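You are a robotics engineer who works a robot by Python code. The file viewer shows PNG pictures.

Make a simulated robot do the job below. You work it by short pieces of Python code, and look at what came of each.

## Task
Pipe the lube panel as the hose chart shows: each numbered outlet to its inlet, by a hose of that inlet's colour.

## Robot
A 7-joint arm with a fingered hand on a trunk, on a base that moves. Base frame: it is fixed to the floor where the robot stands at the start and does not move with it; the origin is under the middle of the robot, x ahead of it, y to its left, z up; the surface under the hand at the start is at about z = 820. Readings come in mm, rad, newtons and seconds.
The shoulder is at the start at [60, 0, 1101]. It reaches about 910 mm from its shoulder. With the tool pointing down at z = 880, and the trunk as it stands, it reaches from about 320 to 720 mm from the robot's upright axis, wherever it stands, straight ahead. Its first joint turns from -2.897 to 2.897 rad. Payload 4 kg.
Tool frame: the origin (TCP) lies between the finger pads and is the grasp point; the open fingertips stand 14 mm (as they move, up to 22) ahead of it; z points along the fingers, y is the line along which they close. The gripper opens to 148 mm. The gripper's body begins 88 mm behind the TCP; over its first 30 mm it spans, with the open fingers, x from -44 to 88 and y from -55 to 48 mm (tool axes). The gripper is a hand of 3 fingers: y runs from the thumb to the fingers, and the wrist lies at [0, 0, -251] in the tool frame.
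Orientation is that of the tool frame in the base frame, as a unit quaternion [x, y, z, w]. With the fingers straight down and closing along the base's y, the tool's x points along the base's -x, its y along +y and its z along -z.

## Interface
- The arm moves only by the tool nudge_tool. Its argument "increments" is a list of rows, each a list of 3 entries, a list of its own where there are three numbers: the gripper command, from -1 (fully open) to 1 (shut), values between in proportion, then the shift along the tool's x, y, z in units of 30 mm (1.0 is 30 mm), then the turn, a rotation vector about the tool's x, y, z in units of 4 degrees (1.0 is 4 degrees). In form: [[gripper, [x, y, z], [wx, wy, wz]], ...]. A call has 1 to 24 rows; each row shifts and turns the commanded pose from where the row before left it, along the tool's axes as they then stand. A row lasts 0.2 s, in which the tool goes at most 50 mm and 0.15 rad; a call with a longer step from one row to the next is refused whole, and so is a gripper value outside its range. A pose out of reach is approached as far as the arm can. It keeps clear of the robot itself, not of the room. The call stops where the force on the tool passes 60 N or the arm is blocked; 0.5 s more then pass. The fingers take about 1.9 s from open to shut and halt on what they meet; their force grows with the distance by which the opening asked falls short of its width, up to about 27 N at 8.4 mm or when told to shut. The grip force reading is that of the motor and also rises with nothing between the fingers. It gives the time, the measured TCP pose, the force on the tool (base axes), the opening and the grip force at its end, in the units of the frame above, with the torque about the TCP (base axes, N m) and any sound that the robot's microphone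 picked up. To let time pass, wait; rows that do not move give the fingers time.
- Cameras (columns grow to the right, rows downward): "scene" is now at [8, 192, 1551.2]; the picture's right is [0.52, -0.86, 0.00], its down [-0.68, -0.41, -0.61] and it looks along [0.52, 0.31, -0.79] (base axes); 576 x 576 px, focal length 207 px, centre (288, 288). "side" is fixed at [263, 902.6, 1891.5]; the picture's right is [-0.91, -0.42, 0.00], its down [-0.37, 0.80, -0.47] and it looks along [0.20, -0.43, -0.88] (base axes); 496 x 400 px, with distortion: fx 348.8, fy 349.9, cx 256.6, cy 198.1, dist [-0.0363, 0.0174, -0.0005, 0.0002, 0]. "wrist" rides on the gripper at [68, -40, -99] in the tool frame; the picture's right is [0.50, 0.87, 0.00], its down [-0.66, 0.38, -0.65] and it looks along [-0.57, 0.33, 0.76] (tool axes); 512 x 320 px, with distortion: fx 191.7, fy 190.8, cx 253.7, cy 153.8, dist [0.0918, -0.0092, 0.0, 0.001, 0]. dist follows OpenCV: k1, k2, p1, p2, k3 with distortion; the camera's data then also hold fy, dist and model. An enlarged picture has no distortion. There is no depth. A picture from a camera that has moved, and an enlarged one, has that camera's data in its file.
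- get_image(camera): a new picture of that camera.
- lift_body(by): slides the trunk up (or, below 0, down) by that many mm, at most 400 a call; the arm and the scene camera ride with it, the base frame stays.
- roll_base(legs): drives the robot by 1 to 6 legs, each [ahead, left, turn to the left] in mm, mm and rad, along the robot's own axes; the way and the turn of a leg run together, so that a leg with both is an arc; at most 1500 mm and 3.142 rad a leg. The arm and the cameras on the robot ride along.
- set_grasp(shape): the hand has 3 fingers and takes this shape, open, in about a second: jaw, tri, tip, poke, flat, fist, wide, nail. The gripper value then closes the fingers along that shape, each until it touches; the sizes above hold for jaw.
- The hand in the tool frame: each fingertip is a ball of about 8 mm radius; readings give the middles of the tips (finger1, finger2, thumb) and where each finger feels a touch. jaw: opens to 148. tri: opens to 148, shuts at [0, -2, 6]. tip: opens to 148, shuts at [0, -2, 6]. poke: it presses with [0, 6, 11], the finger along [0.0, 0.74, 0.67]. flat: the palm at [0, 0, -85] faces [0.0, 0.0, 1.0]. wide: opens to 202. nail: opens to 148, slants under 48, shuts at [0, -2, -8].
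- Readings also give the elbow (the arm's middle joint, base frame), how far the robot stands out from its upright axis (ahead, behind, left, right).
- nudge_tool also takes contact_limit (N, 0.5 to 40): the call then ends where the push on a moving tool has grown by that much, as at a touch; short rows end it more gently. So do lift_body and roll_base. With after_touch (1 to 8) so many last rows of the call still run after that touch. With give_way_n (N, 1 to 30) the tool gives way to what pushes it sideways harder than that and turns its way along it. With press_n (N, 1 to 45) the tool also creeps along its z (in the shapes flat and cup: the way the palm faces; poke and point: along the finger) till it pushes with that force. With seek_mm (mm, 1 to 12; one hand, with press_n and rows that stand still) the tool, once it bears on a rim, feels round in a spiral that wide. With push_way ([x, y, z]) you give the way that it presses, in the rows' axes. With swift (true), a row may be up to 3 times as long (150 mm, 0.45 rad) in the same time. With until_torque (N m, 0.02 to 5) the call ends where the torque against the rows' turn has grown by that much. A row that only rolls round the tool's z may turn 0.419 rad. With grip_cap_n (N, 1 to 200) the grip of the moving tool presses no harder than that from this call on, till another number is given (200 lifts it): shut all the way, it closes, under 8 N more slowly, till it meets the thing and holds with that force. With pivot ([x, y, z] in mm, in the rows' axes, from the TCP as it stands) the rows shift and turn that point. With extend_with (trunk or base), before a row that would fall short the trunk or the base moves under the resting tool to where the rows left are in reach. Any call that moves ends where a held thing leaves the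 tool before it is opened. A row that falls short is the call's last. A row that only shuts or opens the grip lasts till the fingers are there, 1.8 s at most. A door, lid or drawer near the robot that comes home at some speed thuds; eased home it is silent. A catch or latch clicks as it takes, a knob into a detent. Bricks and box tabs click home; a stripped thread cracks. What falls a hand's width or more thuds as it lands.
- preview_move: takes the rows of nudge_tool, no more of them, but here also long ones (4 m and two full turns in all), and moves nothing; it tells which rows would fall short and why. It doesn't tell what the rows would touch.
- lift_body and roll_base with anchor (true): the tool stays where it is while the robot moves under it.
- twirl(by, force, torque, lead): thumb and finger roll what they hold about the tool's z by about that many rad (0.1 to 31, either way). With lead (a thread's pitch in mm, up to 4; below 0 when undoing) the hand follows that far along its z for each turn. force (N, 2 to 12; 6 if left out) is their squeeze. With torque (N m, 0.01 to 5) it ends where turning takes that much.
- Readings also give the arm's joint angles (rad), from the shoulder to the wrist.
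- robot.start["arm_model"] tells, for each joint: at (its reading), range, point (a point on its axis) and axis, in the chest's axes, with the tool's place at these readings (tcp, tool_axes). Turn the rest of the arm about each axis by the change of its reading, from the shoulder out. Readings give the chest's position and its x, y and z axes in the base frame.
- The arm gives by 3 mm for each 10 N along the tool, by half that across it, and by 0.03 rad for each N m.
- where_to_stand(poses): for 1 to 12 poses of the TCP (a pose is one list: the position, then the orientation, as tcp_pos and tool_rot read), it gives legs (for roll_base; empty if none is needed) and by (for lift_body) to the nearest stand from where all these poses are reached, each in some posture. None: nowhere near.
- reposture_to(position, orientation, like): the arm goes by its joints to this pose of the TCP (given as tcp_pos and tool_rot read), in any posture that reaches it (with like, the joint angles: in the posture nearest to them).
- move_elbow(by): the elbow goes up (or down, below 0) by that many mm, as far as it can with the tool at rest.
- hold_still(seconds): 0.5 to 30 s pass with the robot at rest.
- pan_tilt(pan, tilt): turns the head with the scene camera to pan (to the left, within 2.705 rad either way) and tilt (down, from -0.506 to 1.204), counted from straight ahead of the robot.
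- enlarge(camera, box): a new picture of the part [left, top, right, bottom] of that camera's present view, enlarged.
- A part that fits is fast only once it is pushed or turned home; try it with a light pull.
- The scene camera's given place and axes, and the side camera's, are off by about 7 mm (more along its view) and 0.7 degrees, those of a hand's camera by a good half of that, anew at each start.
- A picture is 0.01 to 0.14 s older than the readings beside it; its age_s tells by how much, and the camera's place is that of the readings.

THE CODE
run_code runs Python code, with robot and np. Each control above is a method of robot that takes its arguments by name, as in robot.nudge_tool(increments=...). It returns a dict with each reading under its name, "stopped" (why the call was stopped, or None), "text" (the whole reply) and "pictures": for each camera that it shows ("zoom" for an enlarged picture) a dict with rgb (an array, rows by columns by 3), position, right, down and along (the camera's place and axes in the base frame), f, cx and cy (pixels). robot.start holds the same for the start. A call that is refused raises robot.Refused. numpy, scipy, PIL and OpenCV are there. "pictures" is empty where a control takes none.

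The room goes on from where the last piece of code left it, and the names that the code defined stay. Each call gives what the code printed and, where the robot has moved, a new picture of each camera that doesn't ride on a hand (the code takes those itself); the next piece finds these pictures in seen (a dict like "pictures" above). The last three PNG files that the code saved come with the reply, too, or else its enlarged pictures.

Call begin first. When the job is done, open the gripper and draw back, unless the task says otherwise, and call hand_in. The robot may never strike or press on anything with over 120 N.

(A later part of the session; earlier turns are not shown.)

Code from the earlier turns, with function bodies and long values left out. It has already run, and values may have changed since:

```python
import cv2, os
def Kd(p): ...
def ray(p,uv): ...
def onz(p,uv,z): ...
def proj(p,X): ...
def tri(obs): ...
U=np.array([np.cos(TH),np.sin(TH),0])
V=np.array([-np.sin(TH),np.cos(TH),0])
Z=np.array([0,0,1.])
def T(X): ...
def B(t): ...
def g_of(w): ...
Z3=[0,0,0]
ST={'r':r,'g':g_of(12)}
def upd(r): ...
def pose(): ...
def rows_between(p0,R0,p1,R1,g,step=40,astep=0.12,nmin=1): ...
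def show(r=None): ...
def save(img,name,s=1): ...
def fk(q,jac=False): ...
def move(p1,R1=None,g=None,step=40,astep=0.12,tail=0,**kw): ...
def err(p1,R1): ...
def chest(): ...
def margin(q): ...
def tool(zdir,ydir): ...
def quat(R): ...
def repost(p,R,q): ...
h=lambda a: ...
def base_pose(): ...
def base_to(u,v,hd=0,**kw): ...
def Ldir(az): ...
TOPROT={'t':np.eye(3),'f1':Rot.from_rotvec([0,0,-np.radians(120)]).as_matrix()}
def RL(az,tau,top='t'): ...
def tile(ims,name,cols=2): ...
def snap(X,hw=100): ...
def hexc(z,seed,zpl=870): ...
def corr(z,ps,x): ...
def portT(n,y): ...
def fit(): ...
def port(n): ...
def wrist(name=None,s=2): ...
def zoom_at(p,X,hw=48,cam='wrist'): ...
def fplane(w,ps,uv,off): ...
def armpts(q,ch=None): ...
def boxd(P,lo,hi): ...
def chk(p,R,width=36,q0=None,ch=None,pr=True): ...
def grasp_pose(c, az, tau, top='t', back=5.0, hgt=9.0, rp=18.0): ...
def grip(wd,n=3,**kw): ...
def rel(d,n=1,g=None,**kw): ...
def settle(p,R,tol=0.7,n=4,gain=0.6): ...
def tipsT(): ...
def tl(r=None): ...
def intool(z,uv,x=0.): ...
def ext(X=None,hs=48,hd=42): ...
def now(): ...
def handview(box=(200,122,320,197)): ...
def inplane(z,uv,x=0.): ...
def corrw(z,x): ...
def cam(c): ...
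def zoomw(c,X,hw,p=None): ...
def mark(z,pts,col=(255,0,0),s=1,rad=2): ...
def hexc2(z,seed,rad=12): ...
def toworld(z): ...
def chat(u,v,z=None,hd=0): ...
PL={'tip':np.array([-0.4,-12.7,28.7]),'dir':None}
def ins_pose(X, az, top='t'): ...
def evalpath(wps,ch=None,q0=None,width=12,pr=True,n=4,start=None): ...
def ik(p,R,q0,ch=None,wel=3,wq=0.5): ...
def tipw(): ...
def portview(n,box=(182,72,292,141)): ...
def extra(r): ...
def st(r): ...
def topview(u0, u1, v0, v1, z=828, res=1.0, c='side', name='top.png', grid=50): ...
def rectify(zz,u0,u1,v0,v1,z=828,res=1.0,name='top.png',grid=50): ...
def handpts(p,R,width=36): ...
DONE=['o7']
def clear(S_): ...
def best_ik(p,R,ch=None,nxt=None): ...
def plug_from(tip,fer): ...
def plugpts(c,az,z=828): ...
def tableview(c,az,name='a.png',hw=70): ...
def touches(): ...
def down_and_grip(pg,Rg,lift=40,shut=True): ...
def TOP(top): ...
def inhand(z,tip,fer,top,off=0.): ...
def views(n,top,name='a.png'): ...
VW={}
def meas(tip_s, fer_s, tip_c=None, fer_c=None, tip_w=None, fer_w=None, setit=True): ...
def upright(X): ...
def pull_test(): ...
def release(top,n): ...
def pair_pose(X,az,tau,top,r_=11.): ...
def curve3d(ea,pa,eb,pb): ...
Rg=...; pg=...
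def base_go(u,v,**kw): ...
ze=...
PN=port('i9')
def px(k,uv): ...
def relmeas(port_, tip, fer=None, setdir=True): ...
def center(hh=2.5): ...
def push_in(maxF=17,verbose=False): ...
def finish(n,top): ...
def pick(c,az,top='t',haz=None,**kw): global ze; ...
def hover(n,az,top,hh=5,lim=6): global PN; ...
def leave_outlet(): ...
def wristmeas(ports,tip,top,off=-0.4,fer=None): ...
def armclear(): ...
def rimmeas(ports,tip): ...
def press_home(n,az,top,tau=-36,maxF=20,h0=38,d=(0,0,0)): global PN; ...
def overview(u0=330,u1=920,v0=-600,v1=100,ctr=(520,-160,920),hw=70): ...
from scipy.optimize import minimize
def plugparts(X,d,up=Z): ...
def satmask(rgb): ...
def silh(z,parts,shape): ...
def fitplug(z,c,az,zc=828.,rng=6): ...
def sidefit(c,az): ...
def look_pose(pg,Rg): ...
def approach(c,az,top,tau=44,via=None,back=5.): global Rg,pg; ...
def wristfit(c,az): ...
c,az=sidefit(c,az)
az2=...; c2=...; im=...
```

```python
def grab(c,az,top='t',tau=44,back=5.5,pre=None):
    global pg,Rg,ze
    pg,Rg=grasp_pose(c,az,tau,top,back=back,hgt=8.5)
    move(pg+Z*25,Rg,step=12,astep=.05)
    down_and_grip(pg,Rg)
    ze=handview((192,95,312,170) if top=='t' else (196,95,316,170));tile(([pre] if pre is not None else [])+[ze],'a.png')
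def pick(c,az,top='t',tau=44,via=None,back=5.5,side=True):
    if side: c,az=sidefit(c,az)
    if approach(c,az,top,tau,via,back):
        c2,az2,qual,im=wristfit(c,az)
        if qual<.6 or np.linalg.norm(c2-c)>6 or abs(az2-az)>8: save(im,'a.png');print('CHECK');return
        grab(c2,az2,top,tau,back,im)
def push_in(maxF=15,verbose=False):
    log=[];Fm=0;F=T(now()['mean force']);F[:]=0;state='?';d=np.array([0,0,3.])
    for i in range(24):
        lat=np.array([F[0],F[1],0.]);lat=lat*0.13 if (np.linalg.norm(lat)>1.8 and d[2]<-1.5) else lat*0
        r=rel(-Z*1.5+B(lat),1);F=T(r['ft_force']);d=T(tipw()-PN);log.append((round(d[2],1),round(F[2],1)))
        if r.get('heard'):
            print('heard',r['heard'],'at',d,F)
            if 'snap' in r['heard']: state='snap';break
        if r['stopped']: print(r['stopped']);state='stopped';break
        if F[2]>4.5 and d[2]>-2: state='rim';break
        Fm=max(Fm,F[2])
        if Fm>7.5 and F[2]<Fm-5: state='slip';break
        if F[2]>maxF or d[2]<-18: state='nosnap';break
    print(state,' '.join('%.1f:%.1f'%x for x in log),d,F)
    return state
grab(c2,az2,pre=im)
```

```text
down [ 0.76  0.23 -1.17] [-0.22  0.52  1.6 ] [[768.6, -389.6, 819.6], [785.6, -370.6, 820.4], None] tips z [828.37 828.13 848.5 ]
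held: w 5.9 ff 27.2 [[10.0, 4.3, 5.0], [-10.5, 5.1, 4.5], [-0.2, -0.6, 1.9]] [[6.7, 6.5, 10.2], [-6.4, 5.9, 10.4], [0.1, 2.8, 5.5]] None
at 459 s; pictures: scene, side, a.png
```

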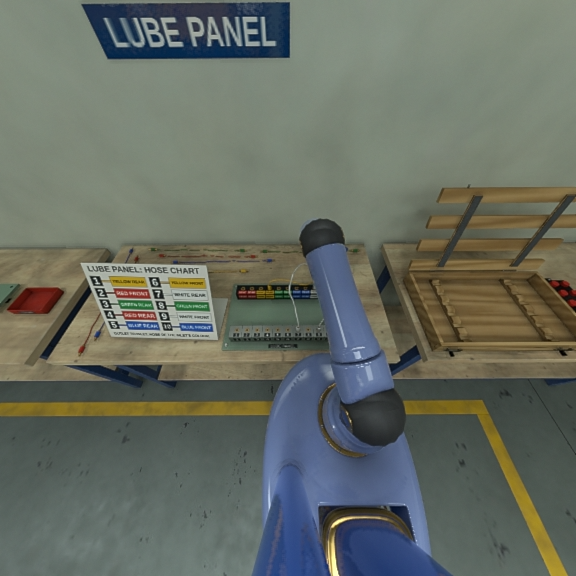

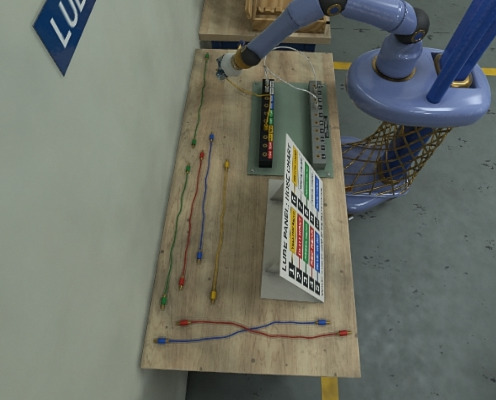

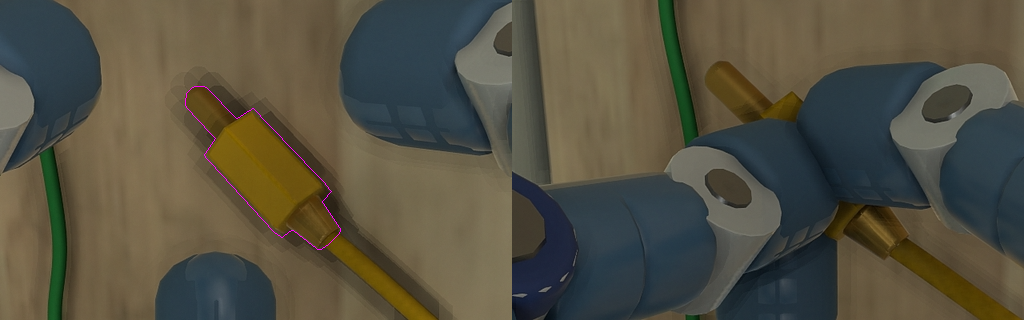

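```python
PL['tip'],PL['dir']=inhand(ze,(202,68),(385,249),'t',off=-0.4)
def run(wps,check=True,**kw):
    if check:
        q,m,e=evalpath(wps,pr=False,width=0)
        if e>3:
            evalpath(wps,width=0);raise RuntimeError('path out of reach')
    for p_,R_ in wps:
        r=move(p_,R_,step=kw.get('step',25),astep=.1,**{k:v for k,v in kw.items() if k!='step'})
        e_=err(p_,R_)
        if r['stopped'] or np.linalg.norm(e_[0])>12 or np.linalg.norm(r['ft_force'])>5: show();raise RuntimeError('off path %s'%(e_,))
    show()
def W(u,v,z,az,tau,top='t'): return B([u,v,z]),RL(az,tau,top)
run([W(760,-330,980,-50,35),W(700,-200,1080,-60,25),W(620,-100,1180,-80,15),W(530,-50,1230,-110,10),W(440,-10,1140,-150,-15)])
base_go(-10,-375,anchor=True);upd(robot.pan_tilt(pan=0.5,tilt=0.95))
run([W(385,10,1030,-180,-35),ins_pose(port('o1')+Z*40,180,'t')]);print(armclear())
hover('o1',180,'t')
```

```text
tip [ -0.4  -14.32  26.23] len 43.6 angle 38.1
t 467.9 T [ 441.44  -13.24 1139.3 ] F(T) [ 0.38  0.39 -0.2 ] w 5.7 ff 27.0 stop None q [-0.684, 0.145, 0.138, 1.827, -0.119, 0.929, 0.356]
base (array([ -10.24, -375.68, 1146.  ]), np.float64(0.0004282138309942147)) None [135.8, -350.8, 0.39]
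t 474.8 T [380.21  16.13 940.2 ] F(T) [-0.94 -0.69  0.2 ] w 5.9 ff 26.6 stop None q [-1.644, 0.789, -0.483, 2.005, -1.321, 0.56, 2.543]
{'plugs': 99}
(array([0.3, 0.1, 0.4]), np.float64(0.4))
t 478.6 T [381.34  15.98 904.1 ] F(T) [-0.85  0.03 -0.1 ] w 5.8 ff 27.1 stop None q [-1.644, 0.894, -0.487, 1.979, -1.375, 0.52, 2.649]
  tips [[10.0, 4.3, 5.0], [-11.0, 3.6, 4.4], [0.2, 2.5, -0.7]] touch [[6.3, 5.1, 9.3], [-6.4, 4.8, 10.2], [-1.4, 3.2, 5.3]] []
[0.45 0.01 5.48]
at 479 s; pictures: scene, side, a.png
```

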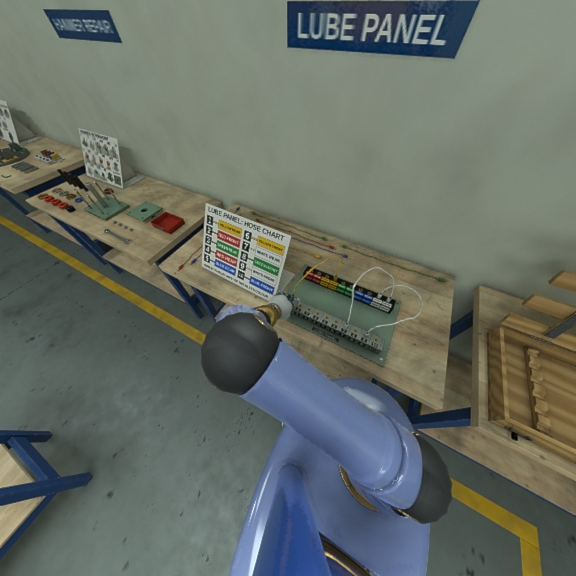

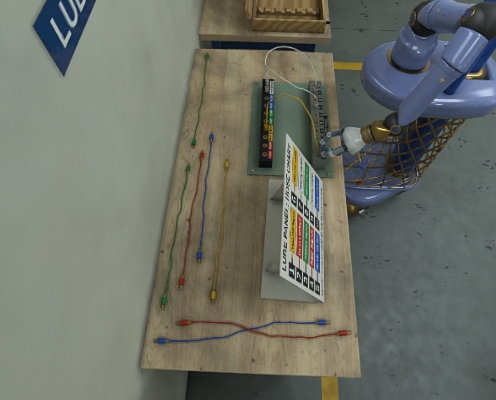

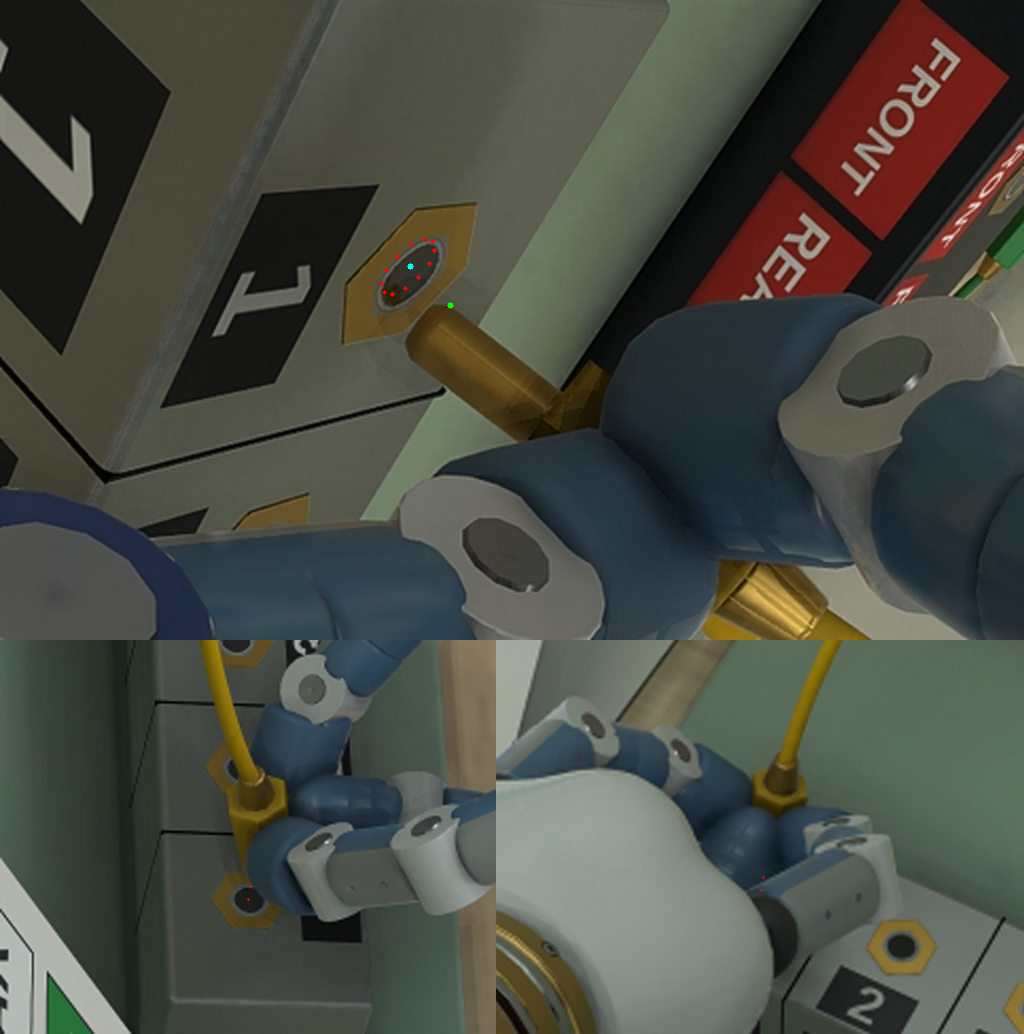

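```python
wristmeas({'o1':(410,273)},(423,325),'t',fer=(818,630))
p,R=pose()
b,e=tri([(VW['e2'],px('s',(252,777))),(VW['e1'],px('c',(787,765))),(VW['z'],px('w',(818,630)))]);print(T(b-PN),e,R.T@(b-p))
print(PL)
```

```text
port offset [ 0.06 -0.34  0.47] res [-0.   -0.01]
tip rel [-5.46  0.34  6.54] was [0.45 0.01 5.48]
len 43.8 dir [-0.24 -0.01 -0.97]
[ 7.24 -1.02 48.75] [1.13, 1.04, 0.58] [-1.65 23.98  5.  ]
{'tip': array([ -0.05, -17.12,  20.92]), 'dir': array([ 0.  , -0.79,  0.62])}
at 479 s; pictures: none, as the robot has not moved
```

```python
def enter_and_right(dirT,depth=3.):
    # dirT: plug direction (table frame). tip into the hole, then the pinch over the hole
    p,R=pose();p1=PN+Z*2-R@PL['tip'];print('centre',settle(p1,R,tol=.5,n=5))
    for i in range(6):
        r=rel(-Z*1.2,1);F=T(r['ft_force']);d=T(tipw()-PN)
        if d[2]<-depth or F[2]>4: break
    print('entered',d,F)
    if d[2]>-1.5: return False
    dv=B(dirT);dv/=np.linalg.norm(dv);p,R=pose();piv=tipw()-dv*24.5
    sh=PN-piv;sh[2]=0;n=max(1,int(np.linalg.norm(sh)/1.5))
    for i in range(n):
        r=rel(sh/n-Z*0.15,1)
    PL['tip']=R.T@(piv-Z*24.5-p);PL['dir']=R.T@-Z
    print('righted',T(tipw()-PN),T(r['ft_force']));return True
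print(enter_and_right([-0.26,0.0,-0.97]));now();views('o1','t')
```

```text
centre (array([-0.6,  0.1,  0.9]), np.float64(0.1))
entered [ 0.23  0.74 -3.08] [ 0.06 -0.89  1.5 ]
righted [ 1.06 -0.52 -4.37] [3.11 0.44 0.3 ]
True
at 488 s; pictures: scene, side, a.png
```

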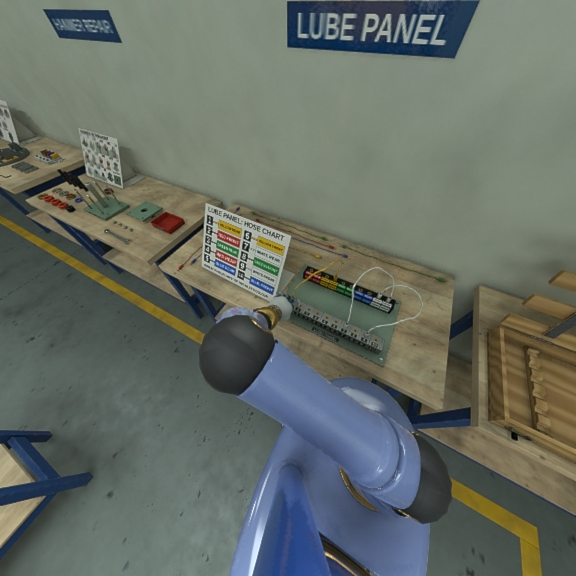

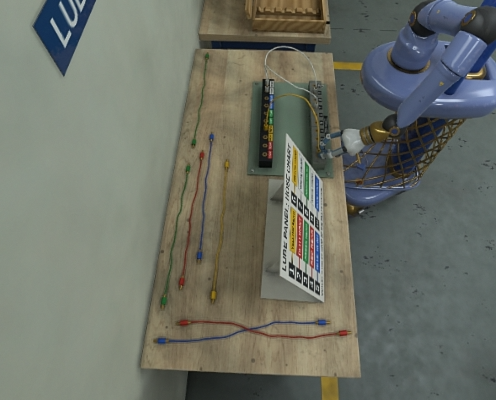

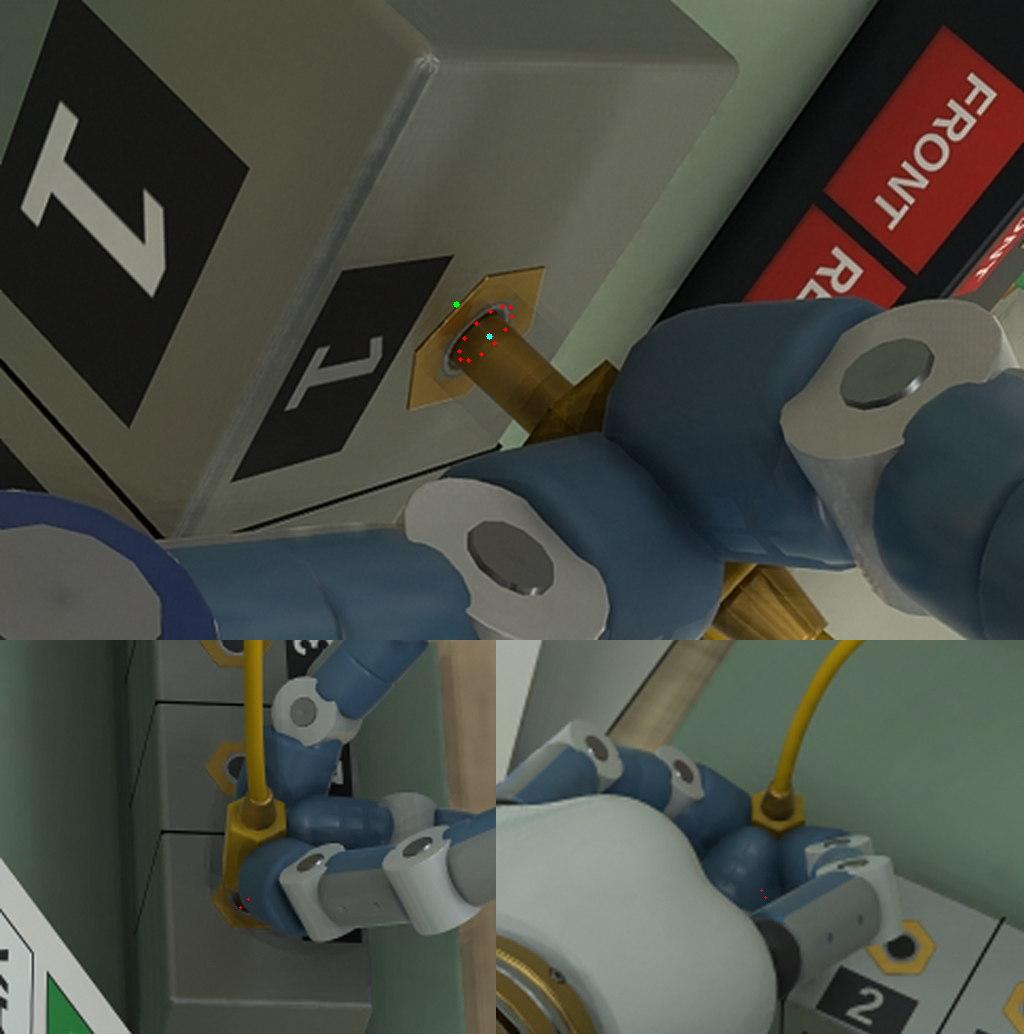

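```python
def unload():
    for i in range(3):
        F=np.array(ST['r']['ft_force'])
        if np.linalg.norm(F)<4: break
        rel(F*0.18,1)
def hand_az():
    L=-pose()[1][:,2];t=T(L);return np.degrees(np.arctan2(t[1],t[0]))
def finish(n,top,d=(0,0,0),az=None):
    az=hand_az() if az is None else az
    s_=push_in()
    if s_=='snap':
        if pull_test(): release(top,n)
    elif s_ in('slip','nosnap'):
        unload();release(top,n);DONE.remove(n);now()
        s_='pressed' if press_home(n,az,top,d=d) else 'press failed'
    views(n,top);print(n,s_,DONE,armclear());return s_
rel(-U*1.0,1)
finish('o1','t',az=180)
```

```text
nosnap -4.7:3.5 -5.4:3.8 -8.7:3.7 -8.1:6.5 -9.2:8.1 -9.4:10.0 -12.5:10.4 -12.4:10.7 -12.8:13.0 -16.0:11.9 -15.0:11.6 -18.8:8.9 [ -0.58  -0.13 -18.75] [0.63 3.09 8.9 ]
released o1 [-0.28 -0.42  0.1 ] None
(array([ 0.1,  0.5, -0.4]), np.float64(0.1)) [0.  0.  1.1]
36.5:0.0 35.5:1.2 33.3:-0.2 32.3:0.9 32.1:3.0 30.9:5.8 30.2:7.8 29.8:10.4 24.6:1.3 21.9:1.6 [-6.72 -0.03  1.6 ]
  tips [[11.0, 5.9, 6.6], [-11.5, 4.4, 6.3], [0.6, -12.6, 5.8]] touch [[6.0, 8.3, 7.9], [-6.3, 6.8, 7.9], None] []
o1 press failed ['o7', 'i10', 'i9', 'o9', 'i4'] {'plugs': 99}
at 511 s; pictures: scene, side, a.png
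```

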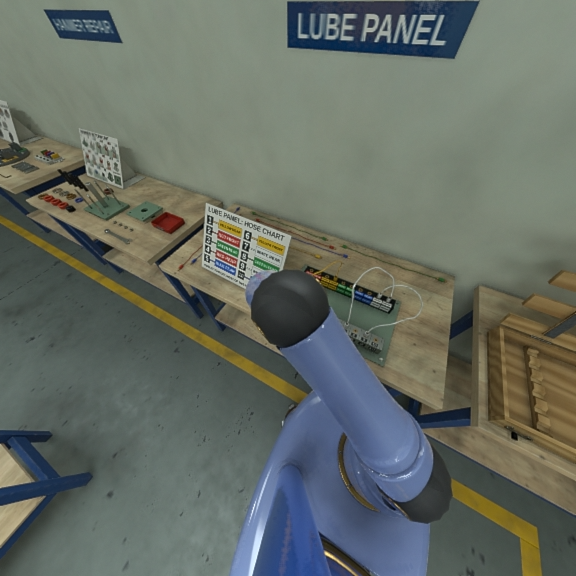

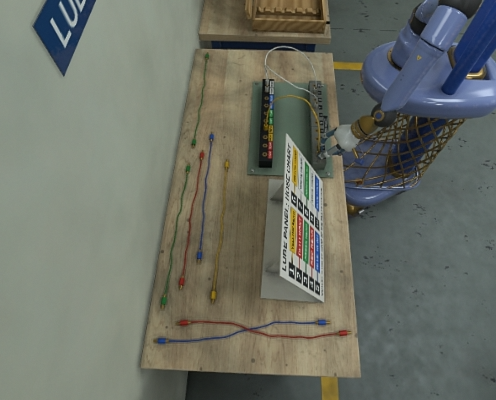

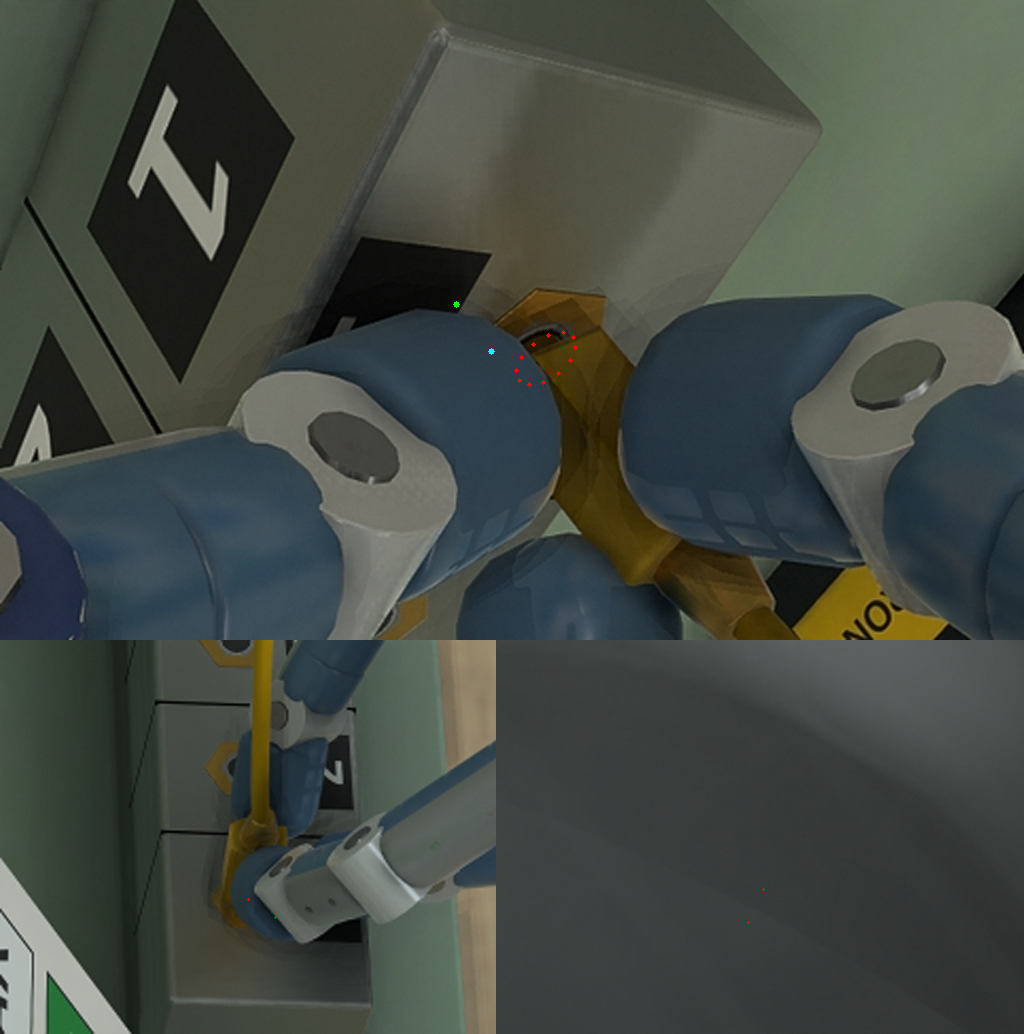

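```python
def press_home(n,az,top,tau=-33,maxF=20,h0=37,d=(0,0,0),wd=4,direct=False):
    global PN
    PN=port(n);L=Ldir(az);X=PN+B(d)
    p1,R1=pair_pose(X+Z*h0+L*1.0,az,tau,top,10.)
    if not direct:
        grip(15,2);move(p1+L*20+Z*4,R1,step=12,astep=.06)
    move(p1,R1,step=5,astep=.04);print(settle(p1,R1,tol=.9),T(ST['r']['ft_force']))
    grip(wd,3);now();log=[];snap=False;Fm=0
    for i in range(18):
        r=rel(-Z*1.3,1);F=T(r['ft_force']);hh=pose()[0][2]-p1[2]+h0;log.append((hh,F[2]));Fm=max(Fm,F[2])
        if r.get('heard'):
            print('heard',r['heard'],F)
            if 'snap' in r['heard']: snap=True;break
        if F[2]>maxF or hh<24: break
    print(' '.join('%.1f:%.1f'%x for x in log),F);tl()
    if snap:
        rel(-Z*1,1);rel(Z*4,1);grip(15,2);rel(L*20+Z*10,3);DONE.append(n);now()
    views(n,top);return snap
rel(-U*1.2,1);grip(17,2);rel(Z*14-U*3,3);show()
print(press_home('o1',180,'t',direct=True))
```

```text
t 516.2 T [377.    15.94 908.6 ] F(T) [-0.01 -0.54 -0.6 ] w 17.8 ff 0.1 stop None q [-1.365, 0.724, -0.279, 1.944, -1.063, 0.452, 2.145]
(array([ 0.8, -0.1,  0.2]), np.float64(0.3)) [ 0.41 -0.06  0.  ]
heard snap [-0.07 -1.48  8.7 ]
38.7:0.4 37.0:1.0 35.9:2.2 35.0:2.5 34.6:0.7 31.4:3.8 31.6:4.3 31.6:7.7 30.5:9.6 30.4:11.0 30.1:13.4 27.8:8.7 [-0.07 -1.48  8.7 ]
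  tips [[8.9, 5.7, 6.0], [-8.5, 5.2, 5.6], [-0.2, -9.9, 6.2]] touch [[3.7, 5.4, 9.3], [-5.6, 4.8, 10.3], None] ['heard: snap']
True
at 531 s; pictures: scene, side, a.png
```

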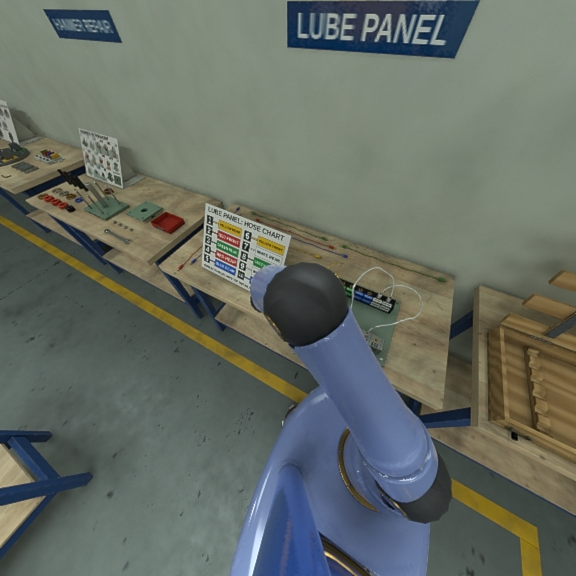

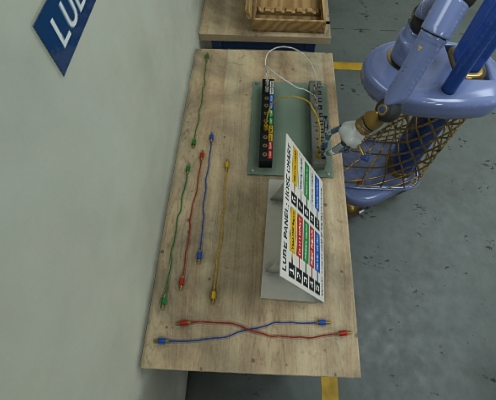

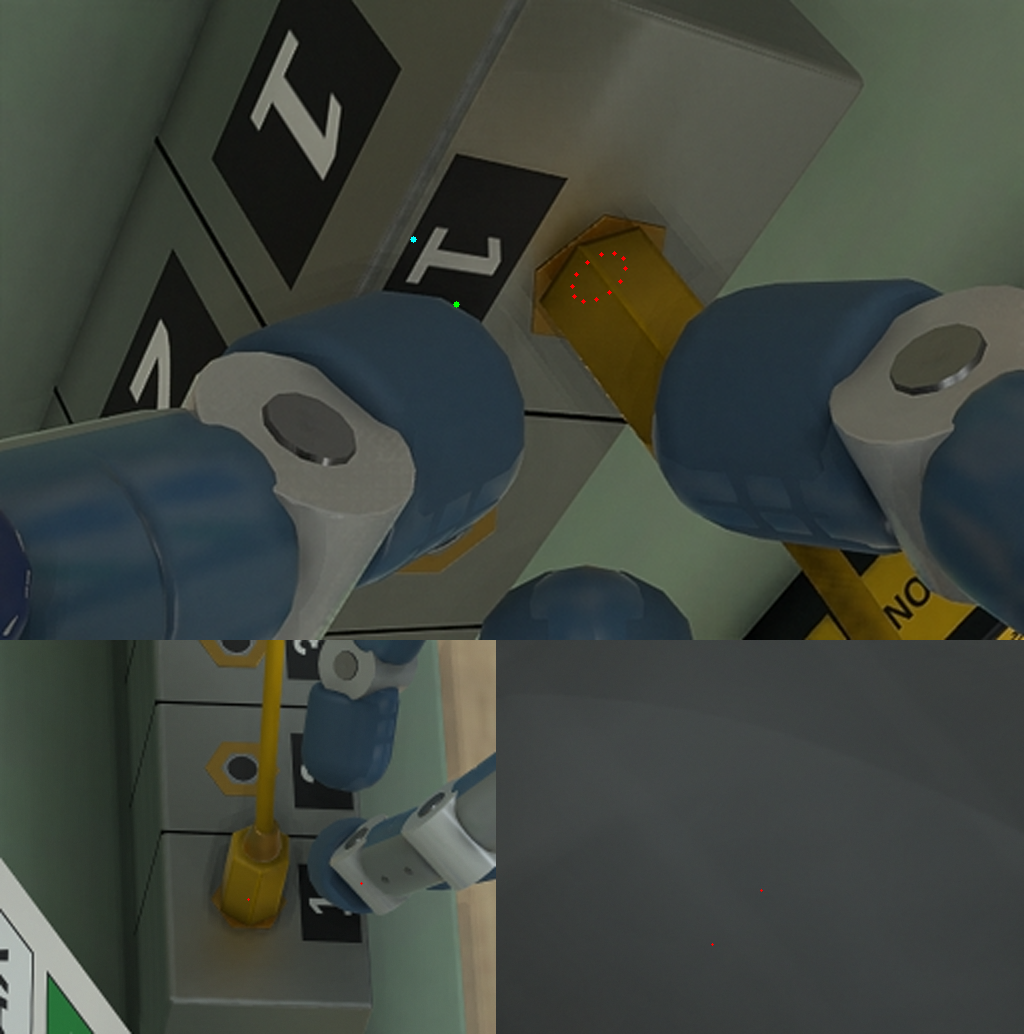

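```python
def park_hand(v=None):
    v=base_pose()[0][1]-60 if v is None else v
    move(B([base_pose()[0][0]+400,v,1230]),RL(-130,0),step=40)
def put_down():
    r=rel(-Z*30,12,contact_limit=3);print('put',T(r['ft_force']),r['stopped'] is not None,tipsT()[:,2])
    p,R=pose();g=g_of(30);ST['g']=g
    upd(robot.nudge_tool(increments=[[g,Z3,Z3],[g,(R.T@(Z*2.5)/30).tolist(),Z3],[g,(R.T@(Z*3)/30).tolist(),Z3],[g,Z3,Z3]]));rel(Z*40,3)
leave_outlet();park_hand();base_go(55,-150);upd(robot.pan_tilt(pan=0.0,tilt=0.95))
c,az=sidefit((721,37),-90)
if approach(c,az+180,'t',tau=25,via=(620,-60,1200),back=0):
    c2,az2,qual,im=wristfit(c,az)
    grab(c2,az2+180,'t',25,0,im)
```

```text
base (array([  31.  , -150.41, 1145.8 ]), np.float64(0.007914507439957174)) None [89.7, -125.8, 0.39]
base (array([  53.9, -152.1, 1145.8]), np.float64(0.007914507439957174)) None [108.0, -115.9, 0.396]
side fit [720.53  39.74] -90.5 q 0.80
[721.  45. 969.] [-0.15  0.99 -0.    1.01  0.49  1.11  1.51] m 0.67 e 0.3 {}
[721.  45. 839.] [-0.15  1.22  0.    0.99  0.54  0.94  1.4 ] m 0.84 e 0.4 {'h_table': 0}
t 548.1 T [747.04  42.78 878.1 ] F(T) [ 0.25  0.33 -0.1 ] w 40.4 ff 0.1 stop None q [-0.131, 1.246, 0.019, 0.792, 0.471, 1.082, 1.499]
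{'plugs': 99}
wrist fit [718.84  40.92] -91.1 q 0.92 shift [-1.68  1.18]
down [ 0.33 -0.49  0.66] [-0.25  0.43  1.5 ] [[732.0, 40.9, 819.5], [706.1, 41.6, 819.9], None] tips z [830.24 829.55 841.33]
held: w 9.2 ff 26.9 [[10.0, 3.6, 3.9], [-9.9, 3.6, 3.8], [-0.5, -0.8, 0.5]] [[6.3, 5.6, 9.8], [-6.1, 4.3, 9.5], [-0.5, 0.6, 5.1]] None
at 562 s; pictures: scene, side, a.png
```

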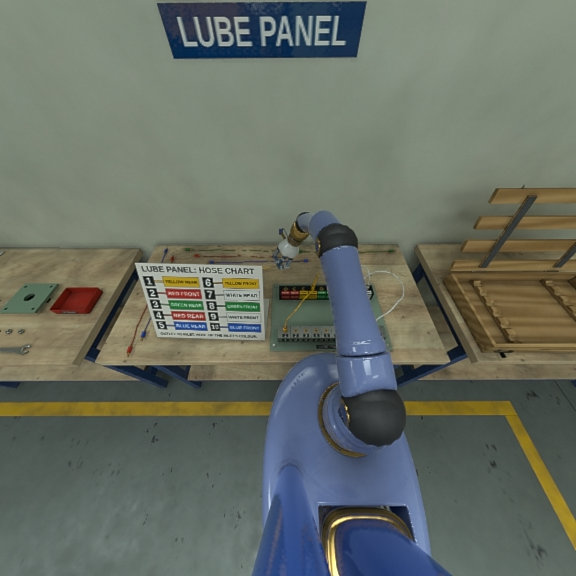

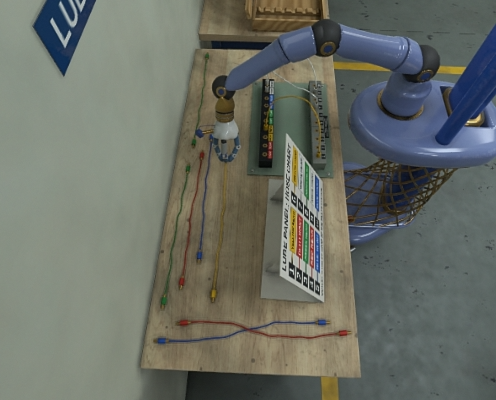

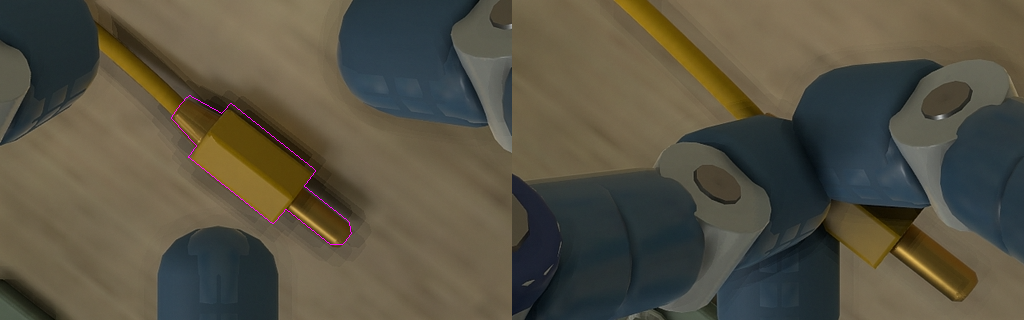

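```python
p,R=pose();t=T(p)
run([(B([708,-290,862]),R)],step=20)
put_down();rel(Z*130,4);t=T(pose()[0]);move(B([620,-200,1200]),RL(60,15));show()
_=topview(600,920,-400,300,res=.8,name='b.png')
c,az=sidefit((708,-294),-90)
```

```text
t 565.6 T [ 711.04 -289.76  860.9 ] F(T) [0.44 1.33 0.9 ] w 9.1 ff 27.2 stop None q [0.386, 1.316, -0.017, 0.707, 0.433, 1.318, 1.049]
put [-0.22 -0.02  1.9 ] True [834.7  834.89 839.68]
t 573.6 T [ 618.7  -199.88 1198.1 ] F(T) [-1.08  0.01  0.2 ] w 29.6 ff 0.1 stop None q [0.101, 0.374, -0.166, 1.332, 0.321, 1.377, 1.782]
side fit [ 711.19 -298.23] -89.2 q 0.74
at 574 s; pictures: scene, side, b.png
```

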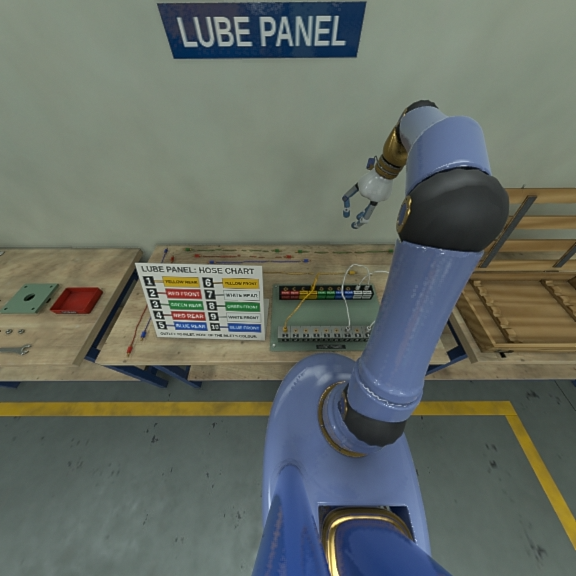

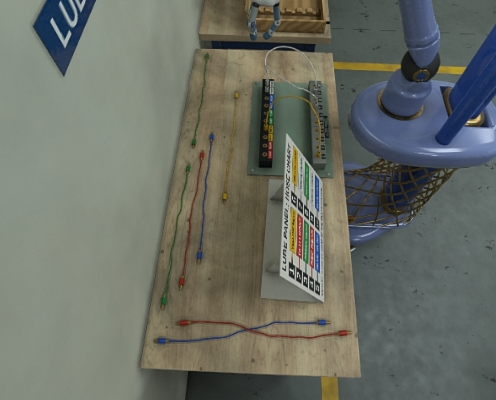

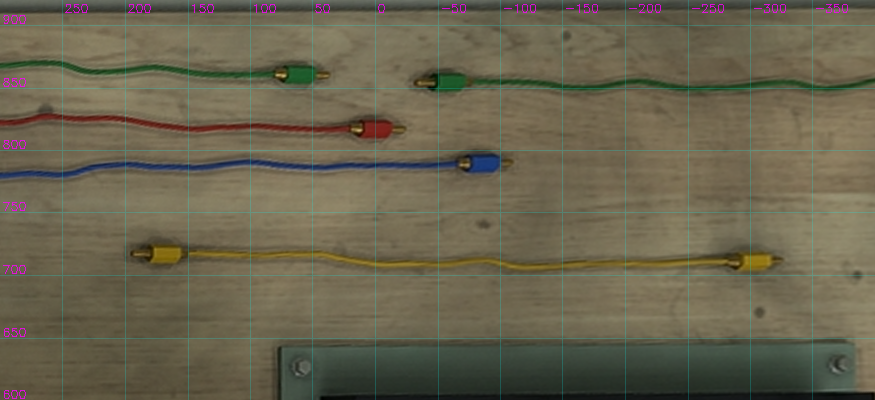

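```python
def nominal(top):
    M=TOPROT[top].T;PL['tip']=M@np.array([-.4,-13,27.]);PL['dir']=M@np.array([0,-.76,.65])
for top,vb,azi in(('t',-300,-48),('t',-360,-42),('f1',-20,-50),('f1',-120,-45)):
    nominal(top);ch=chat(58,vb);pg,Rg=grasp_pose(c,az,44,top,hgt=8.5);qg=best_ik(pg+Z*130,Rg,ch);print(top,vb,qg)
    if qg is None: continue
    q,_,_=evalpath([(pg,Rg)],ch,qg,24,start=(pg+Z*130,Rg))
    evalpath([W(660,-120,960,-70,-5,top),ins_pose(port('i3')+Z*30+Ldir(azi)*15,azi,top),ins_pose(port('i3')-Z*14,azi,top)],ch,q,0,start=(pg,Rg))
```

```text
t -300 [-0.29  1.08  0.    0.98 -0.75  1.4  -1.03]
[ 711. -296.  840.] [-0.29  1.34 -0.    0.87 -0.77  1.29 -0.93] m 0.65 e 0.6 {'h_table': 0}
[ 660. -120.  960.] [-0.28  0.84  0.    1.26  0.1   1.04 -1.69] m 0.86 e 0.3 {}
[602. -81. 929.] [-0.13  1.18  0.    0.97  0.67  1.57 -2.39] m 0.43 e 0.4 {}
[591. -70. 885.] [-0.15  1.24 -0.    1.    0.69  1.5  -2.43] m 0.45 e 0.4 {'h_plugs': -2, 'h_iblock': -5}
t -360 [-0.39  1.17 -0.02  0.8  -0.69  1.52 -1.04]
[ 711. -296.  840.] [-0.38  1.44 -0.    0.66 -0.71  1.42 -0.95] m 0.52 e 0.9 {'h_table': 0}
[ 660. -120.  960.] [-0.38  0.9   0.    1.14  0.1   1.09 -1.58] m 0.75 e 0.5 {}
[604. -79. 929.] [-0.24  1.32 -0.    0.67  0.69  1.69 -2.28] m 0.32 e 0.8 {}
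[592. -69. 885.] [-0.26  1.37 -0.    0.71  0.69  1.61 -2.33] m 0.34 e 0.8 {'h_plugs': -3, 'h_iblock': -5}
f1 -20 [ 0.17  1.02  0.01  1.11  2.23 -1.06 -0.22]
[ 711. -296.  840.] [ 0.17  1.28  0.    1.02  2.15 -0.96 -0.06] m 0.65 e 0.4 {'h_table': 0}
[ 660. -120.  960.] [ 0.48  0.85  0.44  1.32  2.86 -1.08 -0.9 ] m 0.01 e 0.3 {}
[601. -82. 929.] [ 0.6   1.42  0.86  0.74  2.86 -1.85 -1.27] m 0.01 e 0.5 {'h_plugs': 15}
[591. -70. 885.] [ 0.61  1.45  0.82  0.82  2.86 -1.74 -1.29] m 0.01 e 0.5 {'h_plugs': -2, 'h_iblock': -5}
f1 -120 [ 0.01  0.99  0.01  1.17  2.27 -1.15 -0.1 ]
[ 711. -296.  840.] [ 0.    1.25 -0.    1.08  2.21 -1.04  0.05] m 0.60 e 0.4 {'h_table': 0}
[ 660. -120.  960.] [ 0.32  0.82  0.45  1.39  2.86 -1.03 -0.71] m 0.01 e 0.3 {}
[603. -80. 929.] [ 0.49  1.39  0.93  0.88  2.86 -1.73 -1.16] m 0.01 e 0.4 {}
[592. -69. 885.] [ 0.49  1.43  0.88  0.94  2.86 -1.63 -1.19] m 0.01 e 0.4 {'h_plugs': -3, 'h_iblock': -5}
at 574 s; pictures: none, as the robot has not moved
```

```python
base_go(58,-270)
pick(c,az,'t',via=(620,-250,1220),side=False)
```

```text
base (array([  58.45, -267.86, 1147.5 ]), np.float64(0.007914507439957174)) None [154.4, -225.5, 0.391]
[ 711. -295.  970.] [-0.25  1.05 -0.    1.05 -0.77  1.34 -1.04] m 0.43 e 0.3 {}
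[ 711. -295.  840.] [-0.24  1.31 -0.    0.95 -0.8   1.23 -0.92] m 0.70 e 0.5 {'h_table': 0}
t 583.3 T [ 685.38 -281.94  877.9 ] F(T) [-0.02  0.22 -0.1 ] w 38.8 ff 0.2 stop None q [-0.314, 1.159, -0.07, 1.152, -0.733, 1.183, -0.895]
{'plugs': 99}
wrist fit [ 710.28 -296.35] -88.9 q 0.82 shift [-0.91  1.88]
down [ 0.27  1.02 -1.37] [-0.54  0.01  2.3 ] [[698.8, -294.1, 819.4], [723.3, -294.1, 819.9], None] tips z [827.98 828.46 847.14]
held: w 5.6 ff 27.3 [[9.9, 4.6, 4.8], [-10.7, 4.3, 5.0], [-0.3, -0.4, 2.1]] [[6.2, 6.6, 11.8], [-7.1, 6.9, 10.2], [0.4, 1.6, 6.8]] None
at 597 s; pictures: scene, side, a.png
```

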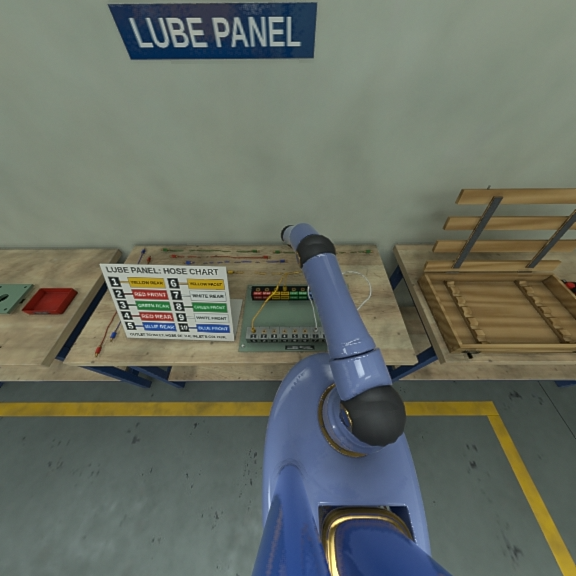

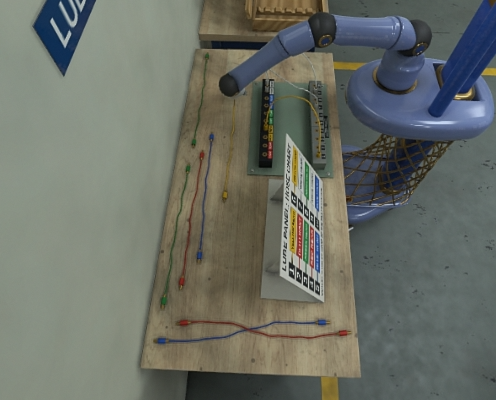

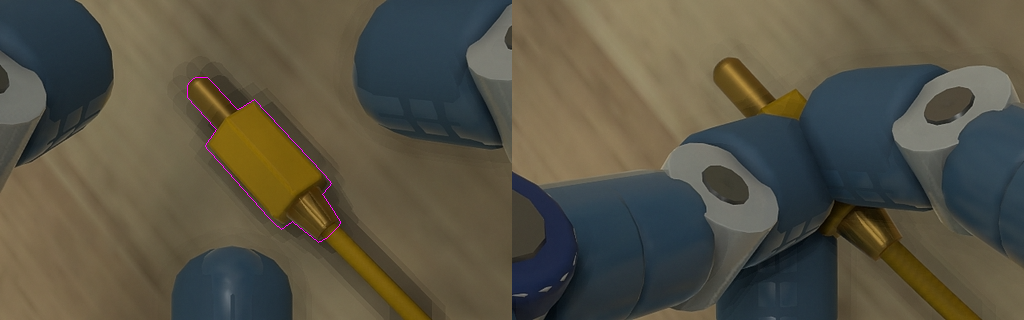

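```python
PL['tip'],PL['dir']=inhand(ze,(210,65),(377,249),'t',off=-0.4)
p1,R1=ins_pose(port('i3')+Z*25+Ldir(-42)*12+V*5,-42,'t')
run([W(715,-290,980,-90,25),W(700,-130,1000,-70,-5),W(650,-70,960,-50,-28),(p1,R1)])
hover('i3',-42,'t')
```

```text
tip [ -0.4  -12.91  28.54] len 43.4 angle 44.0
t 603.1 T [602.32 -72.19 926.7 ] F(T) [-0.13 -0.05 -1.1 ] w 6.0 ff 26.5 stop None q [0.164, 1.297, 0.703, 0.916, -0.028, 1.534, -2.152]
(array([ 0.4,  0.3, -0.6]), np.float64(0.1))
t 608.2 T [592.45 -68.32 904.6 ] F(T) [ 0.19 -1.38  0.3 ] w 6.0 ff 27.0 stop None q [0.173, 1.307, 0.698, 0.979, -0.033, 1.47, -2.164]
  tips [[9.9, 4.6, 4.8], [-10.7, 4.3, 5.0], [-0.8, 0.0, 1.9]] touch [[5.8, 7.7, 10.6], [-7.6, 5.8, 11.7], [-1.2, 1.6, 7.3]] []
[0.37 0.36 4.31]
at 608 s; pictures: scene, side, a.png
```

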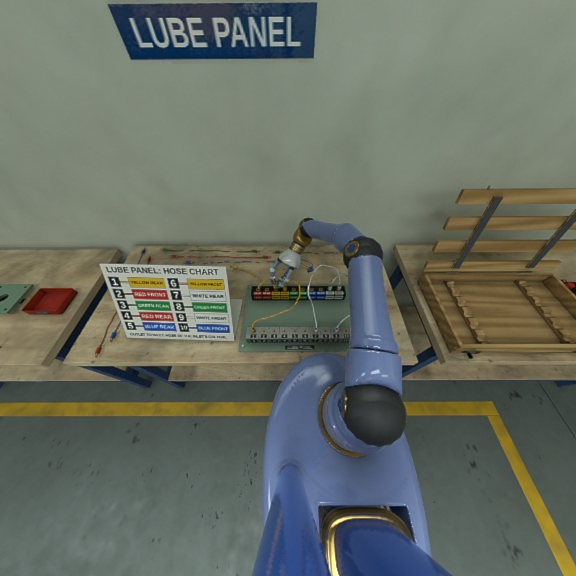

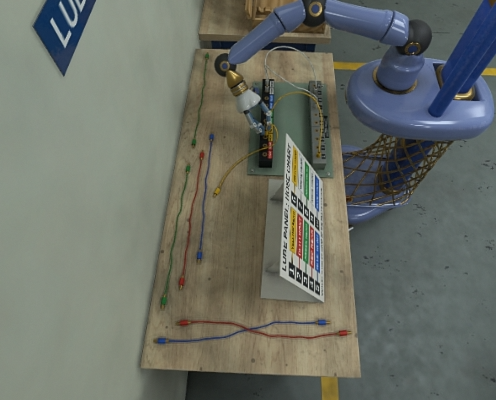

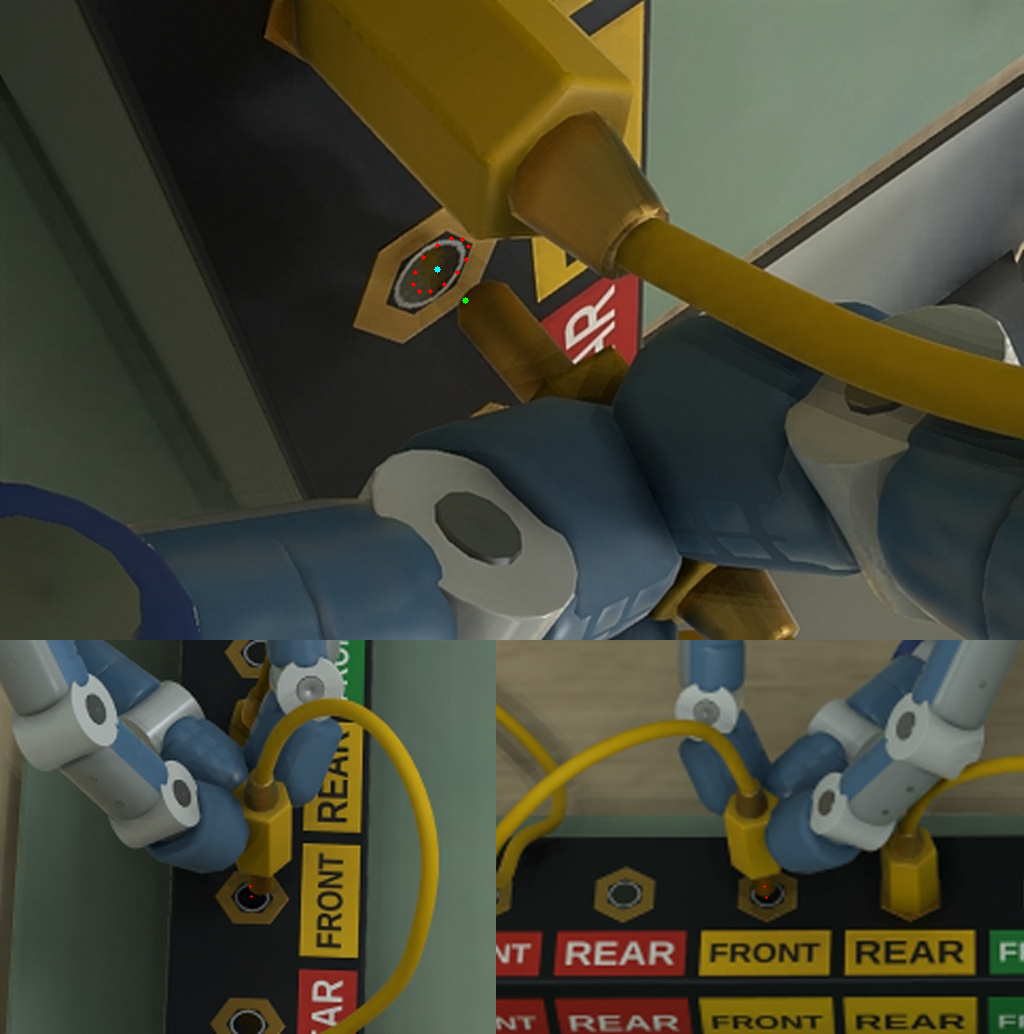

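```python
def go_in(n,top='t'):
    center(2.5);return finish(n,top)
relmeas({'s':(251,897),'c':(767,895),'w':(430,274)},{'s':(260,894),'c':(764,897),'w':(477,297)},{'s':(262,783),'c':(750,793),'w':(776,634)})
go_in('i3')
```

```text
tip [-2.46  1.2   3.38] [0.48, 0.82, 0.64] was [0.37 0.36 4.31]
fer [-1.65  2.23 46.71] [0.15, 0.24, 0.27] len 43.4 dir [-0.02 -0.02 -1.  ]
centre (array([-0. , -1.1, -1.1]), np.float64(0.3))
stopped in row 1: the held thing left the tool; the commanded pose is now the measured one
stopped 0.0:0.0 -0.6:0.1 -2.2:3.9 -2.3:6.2 -2.9:6.7 -2.9:7.3 -4.8:8.6 -5.3:8.6 -7.0:8.9 -12.8:0.3 [ -0.03   0.94 -12.81] [ 0.05 -0.67  0.3 ]
i3 stopped ['o7', 'i10', 'i9', 'o9', 'i4', 'o1'] {'plugs': 99}
at 618 s; pictures: scene, side, a.png
```

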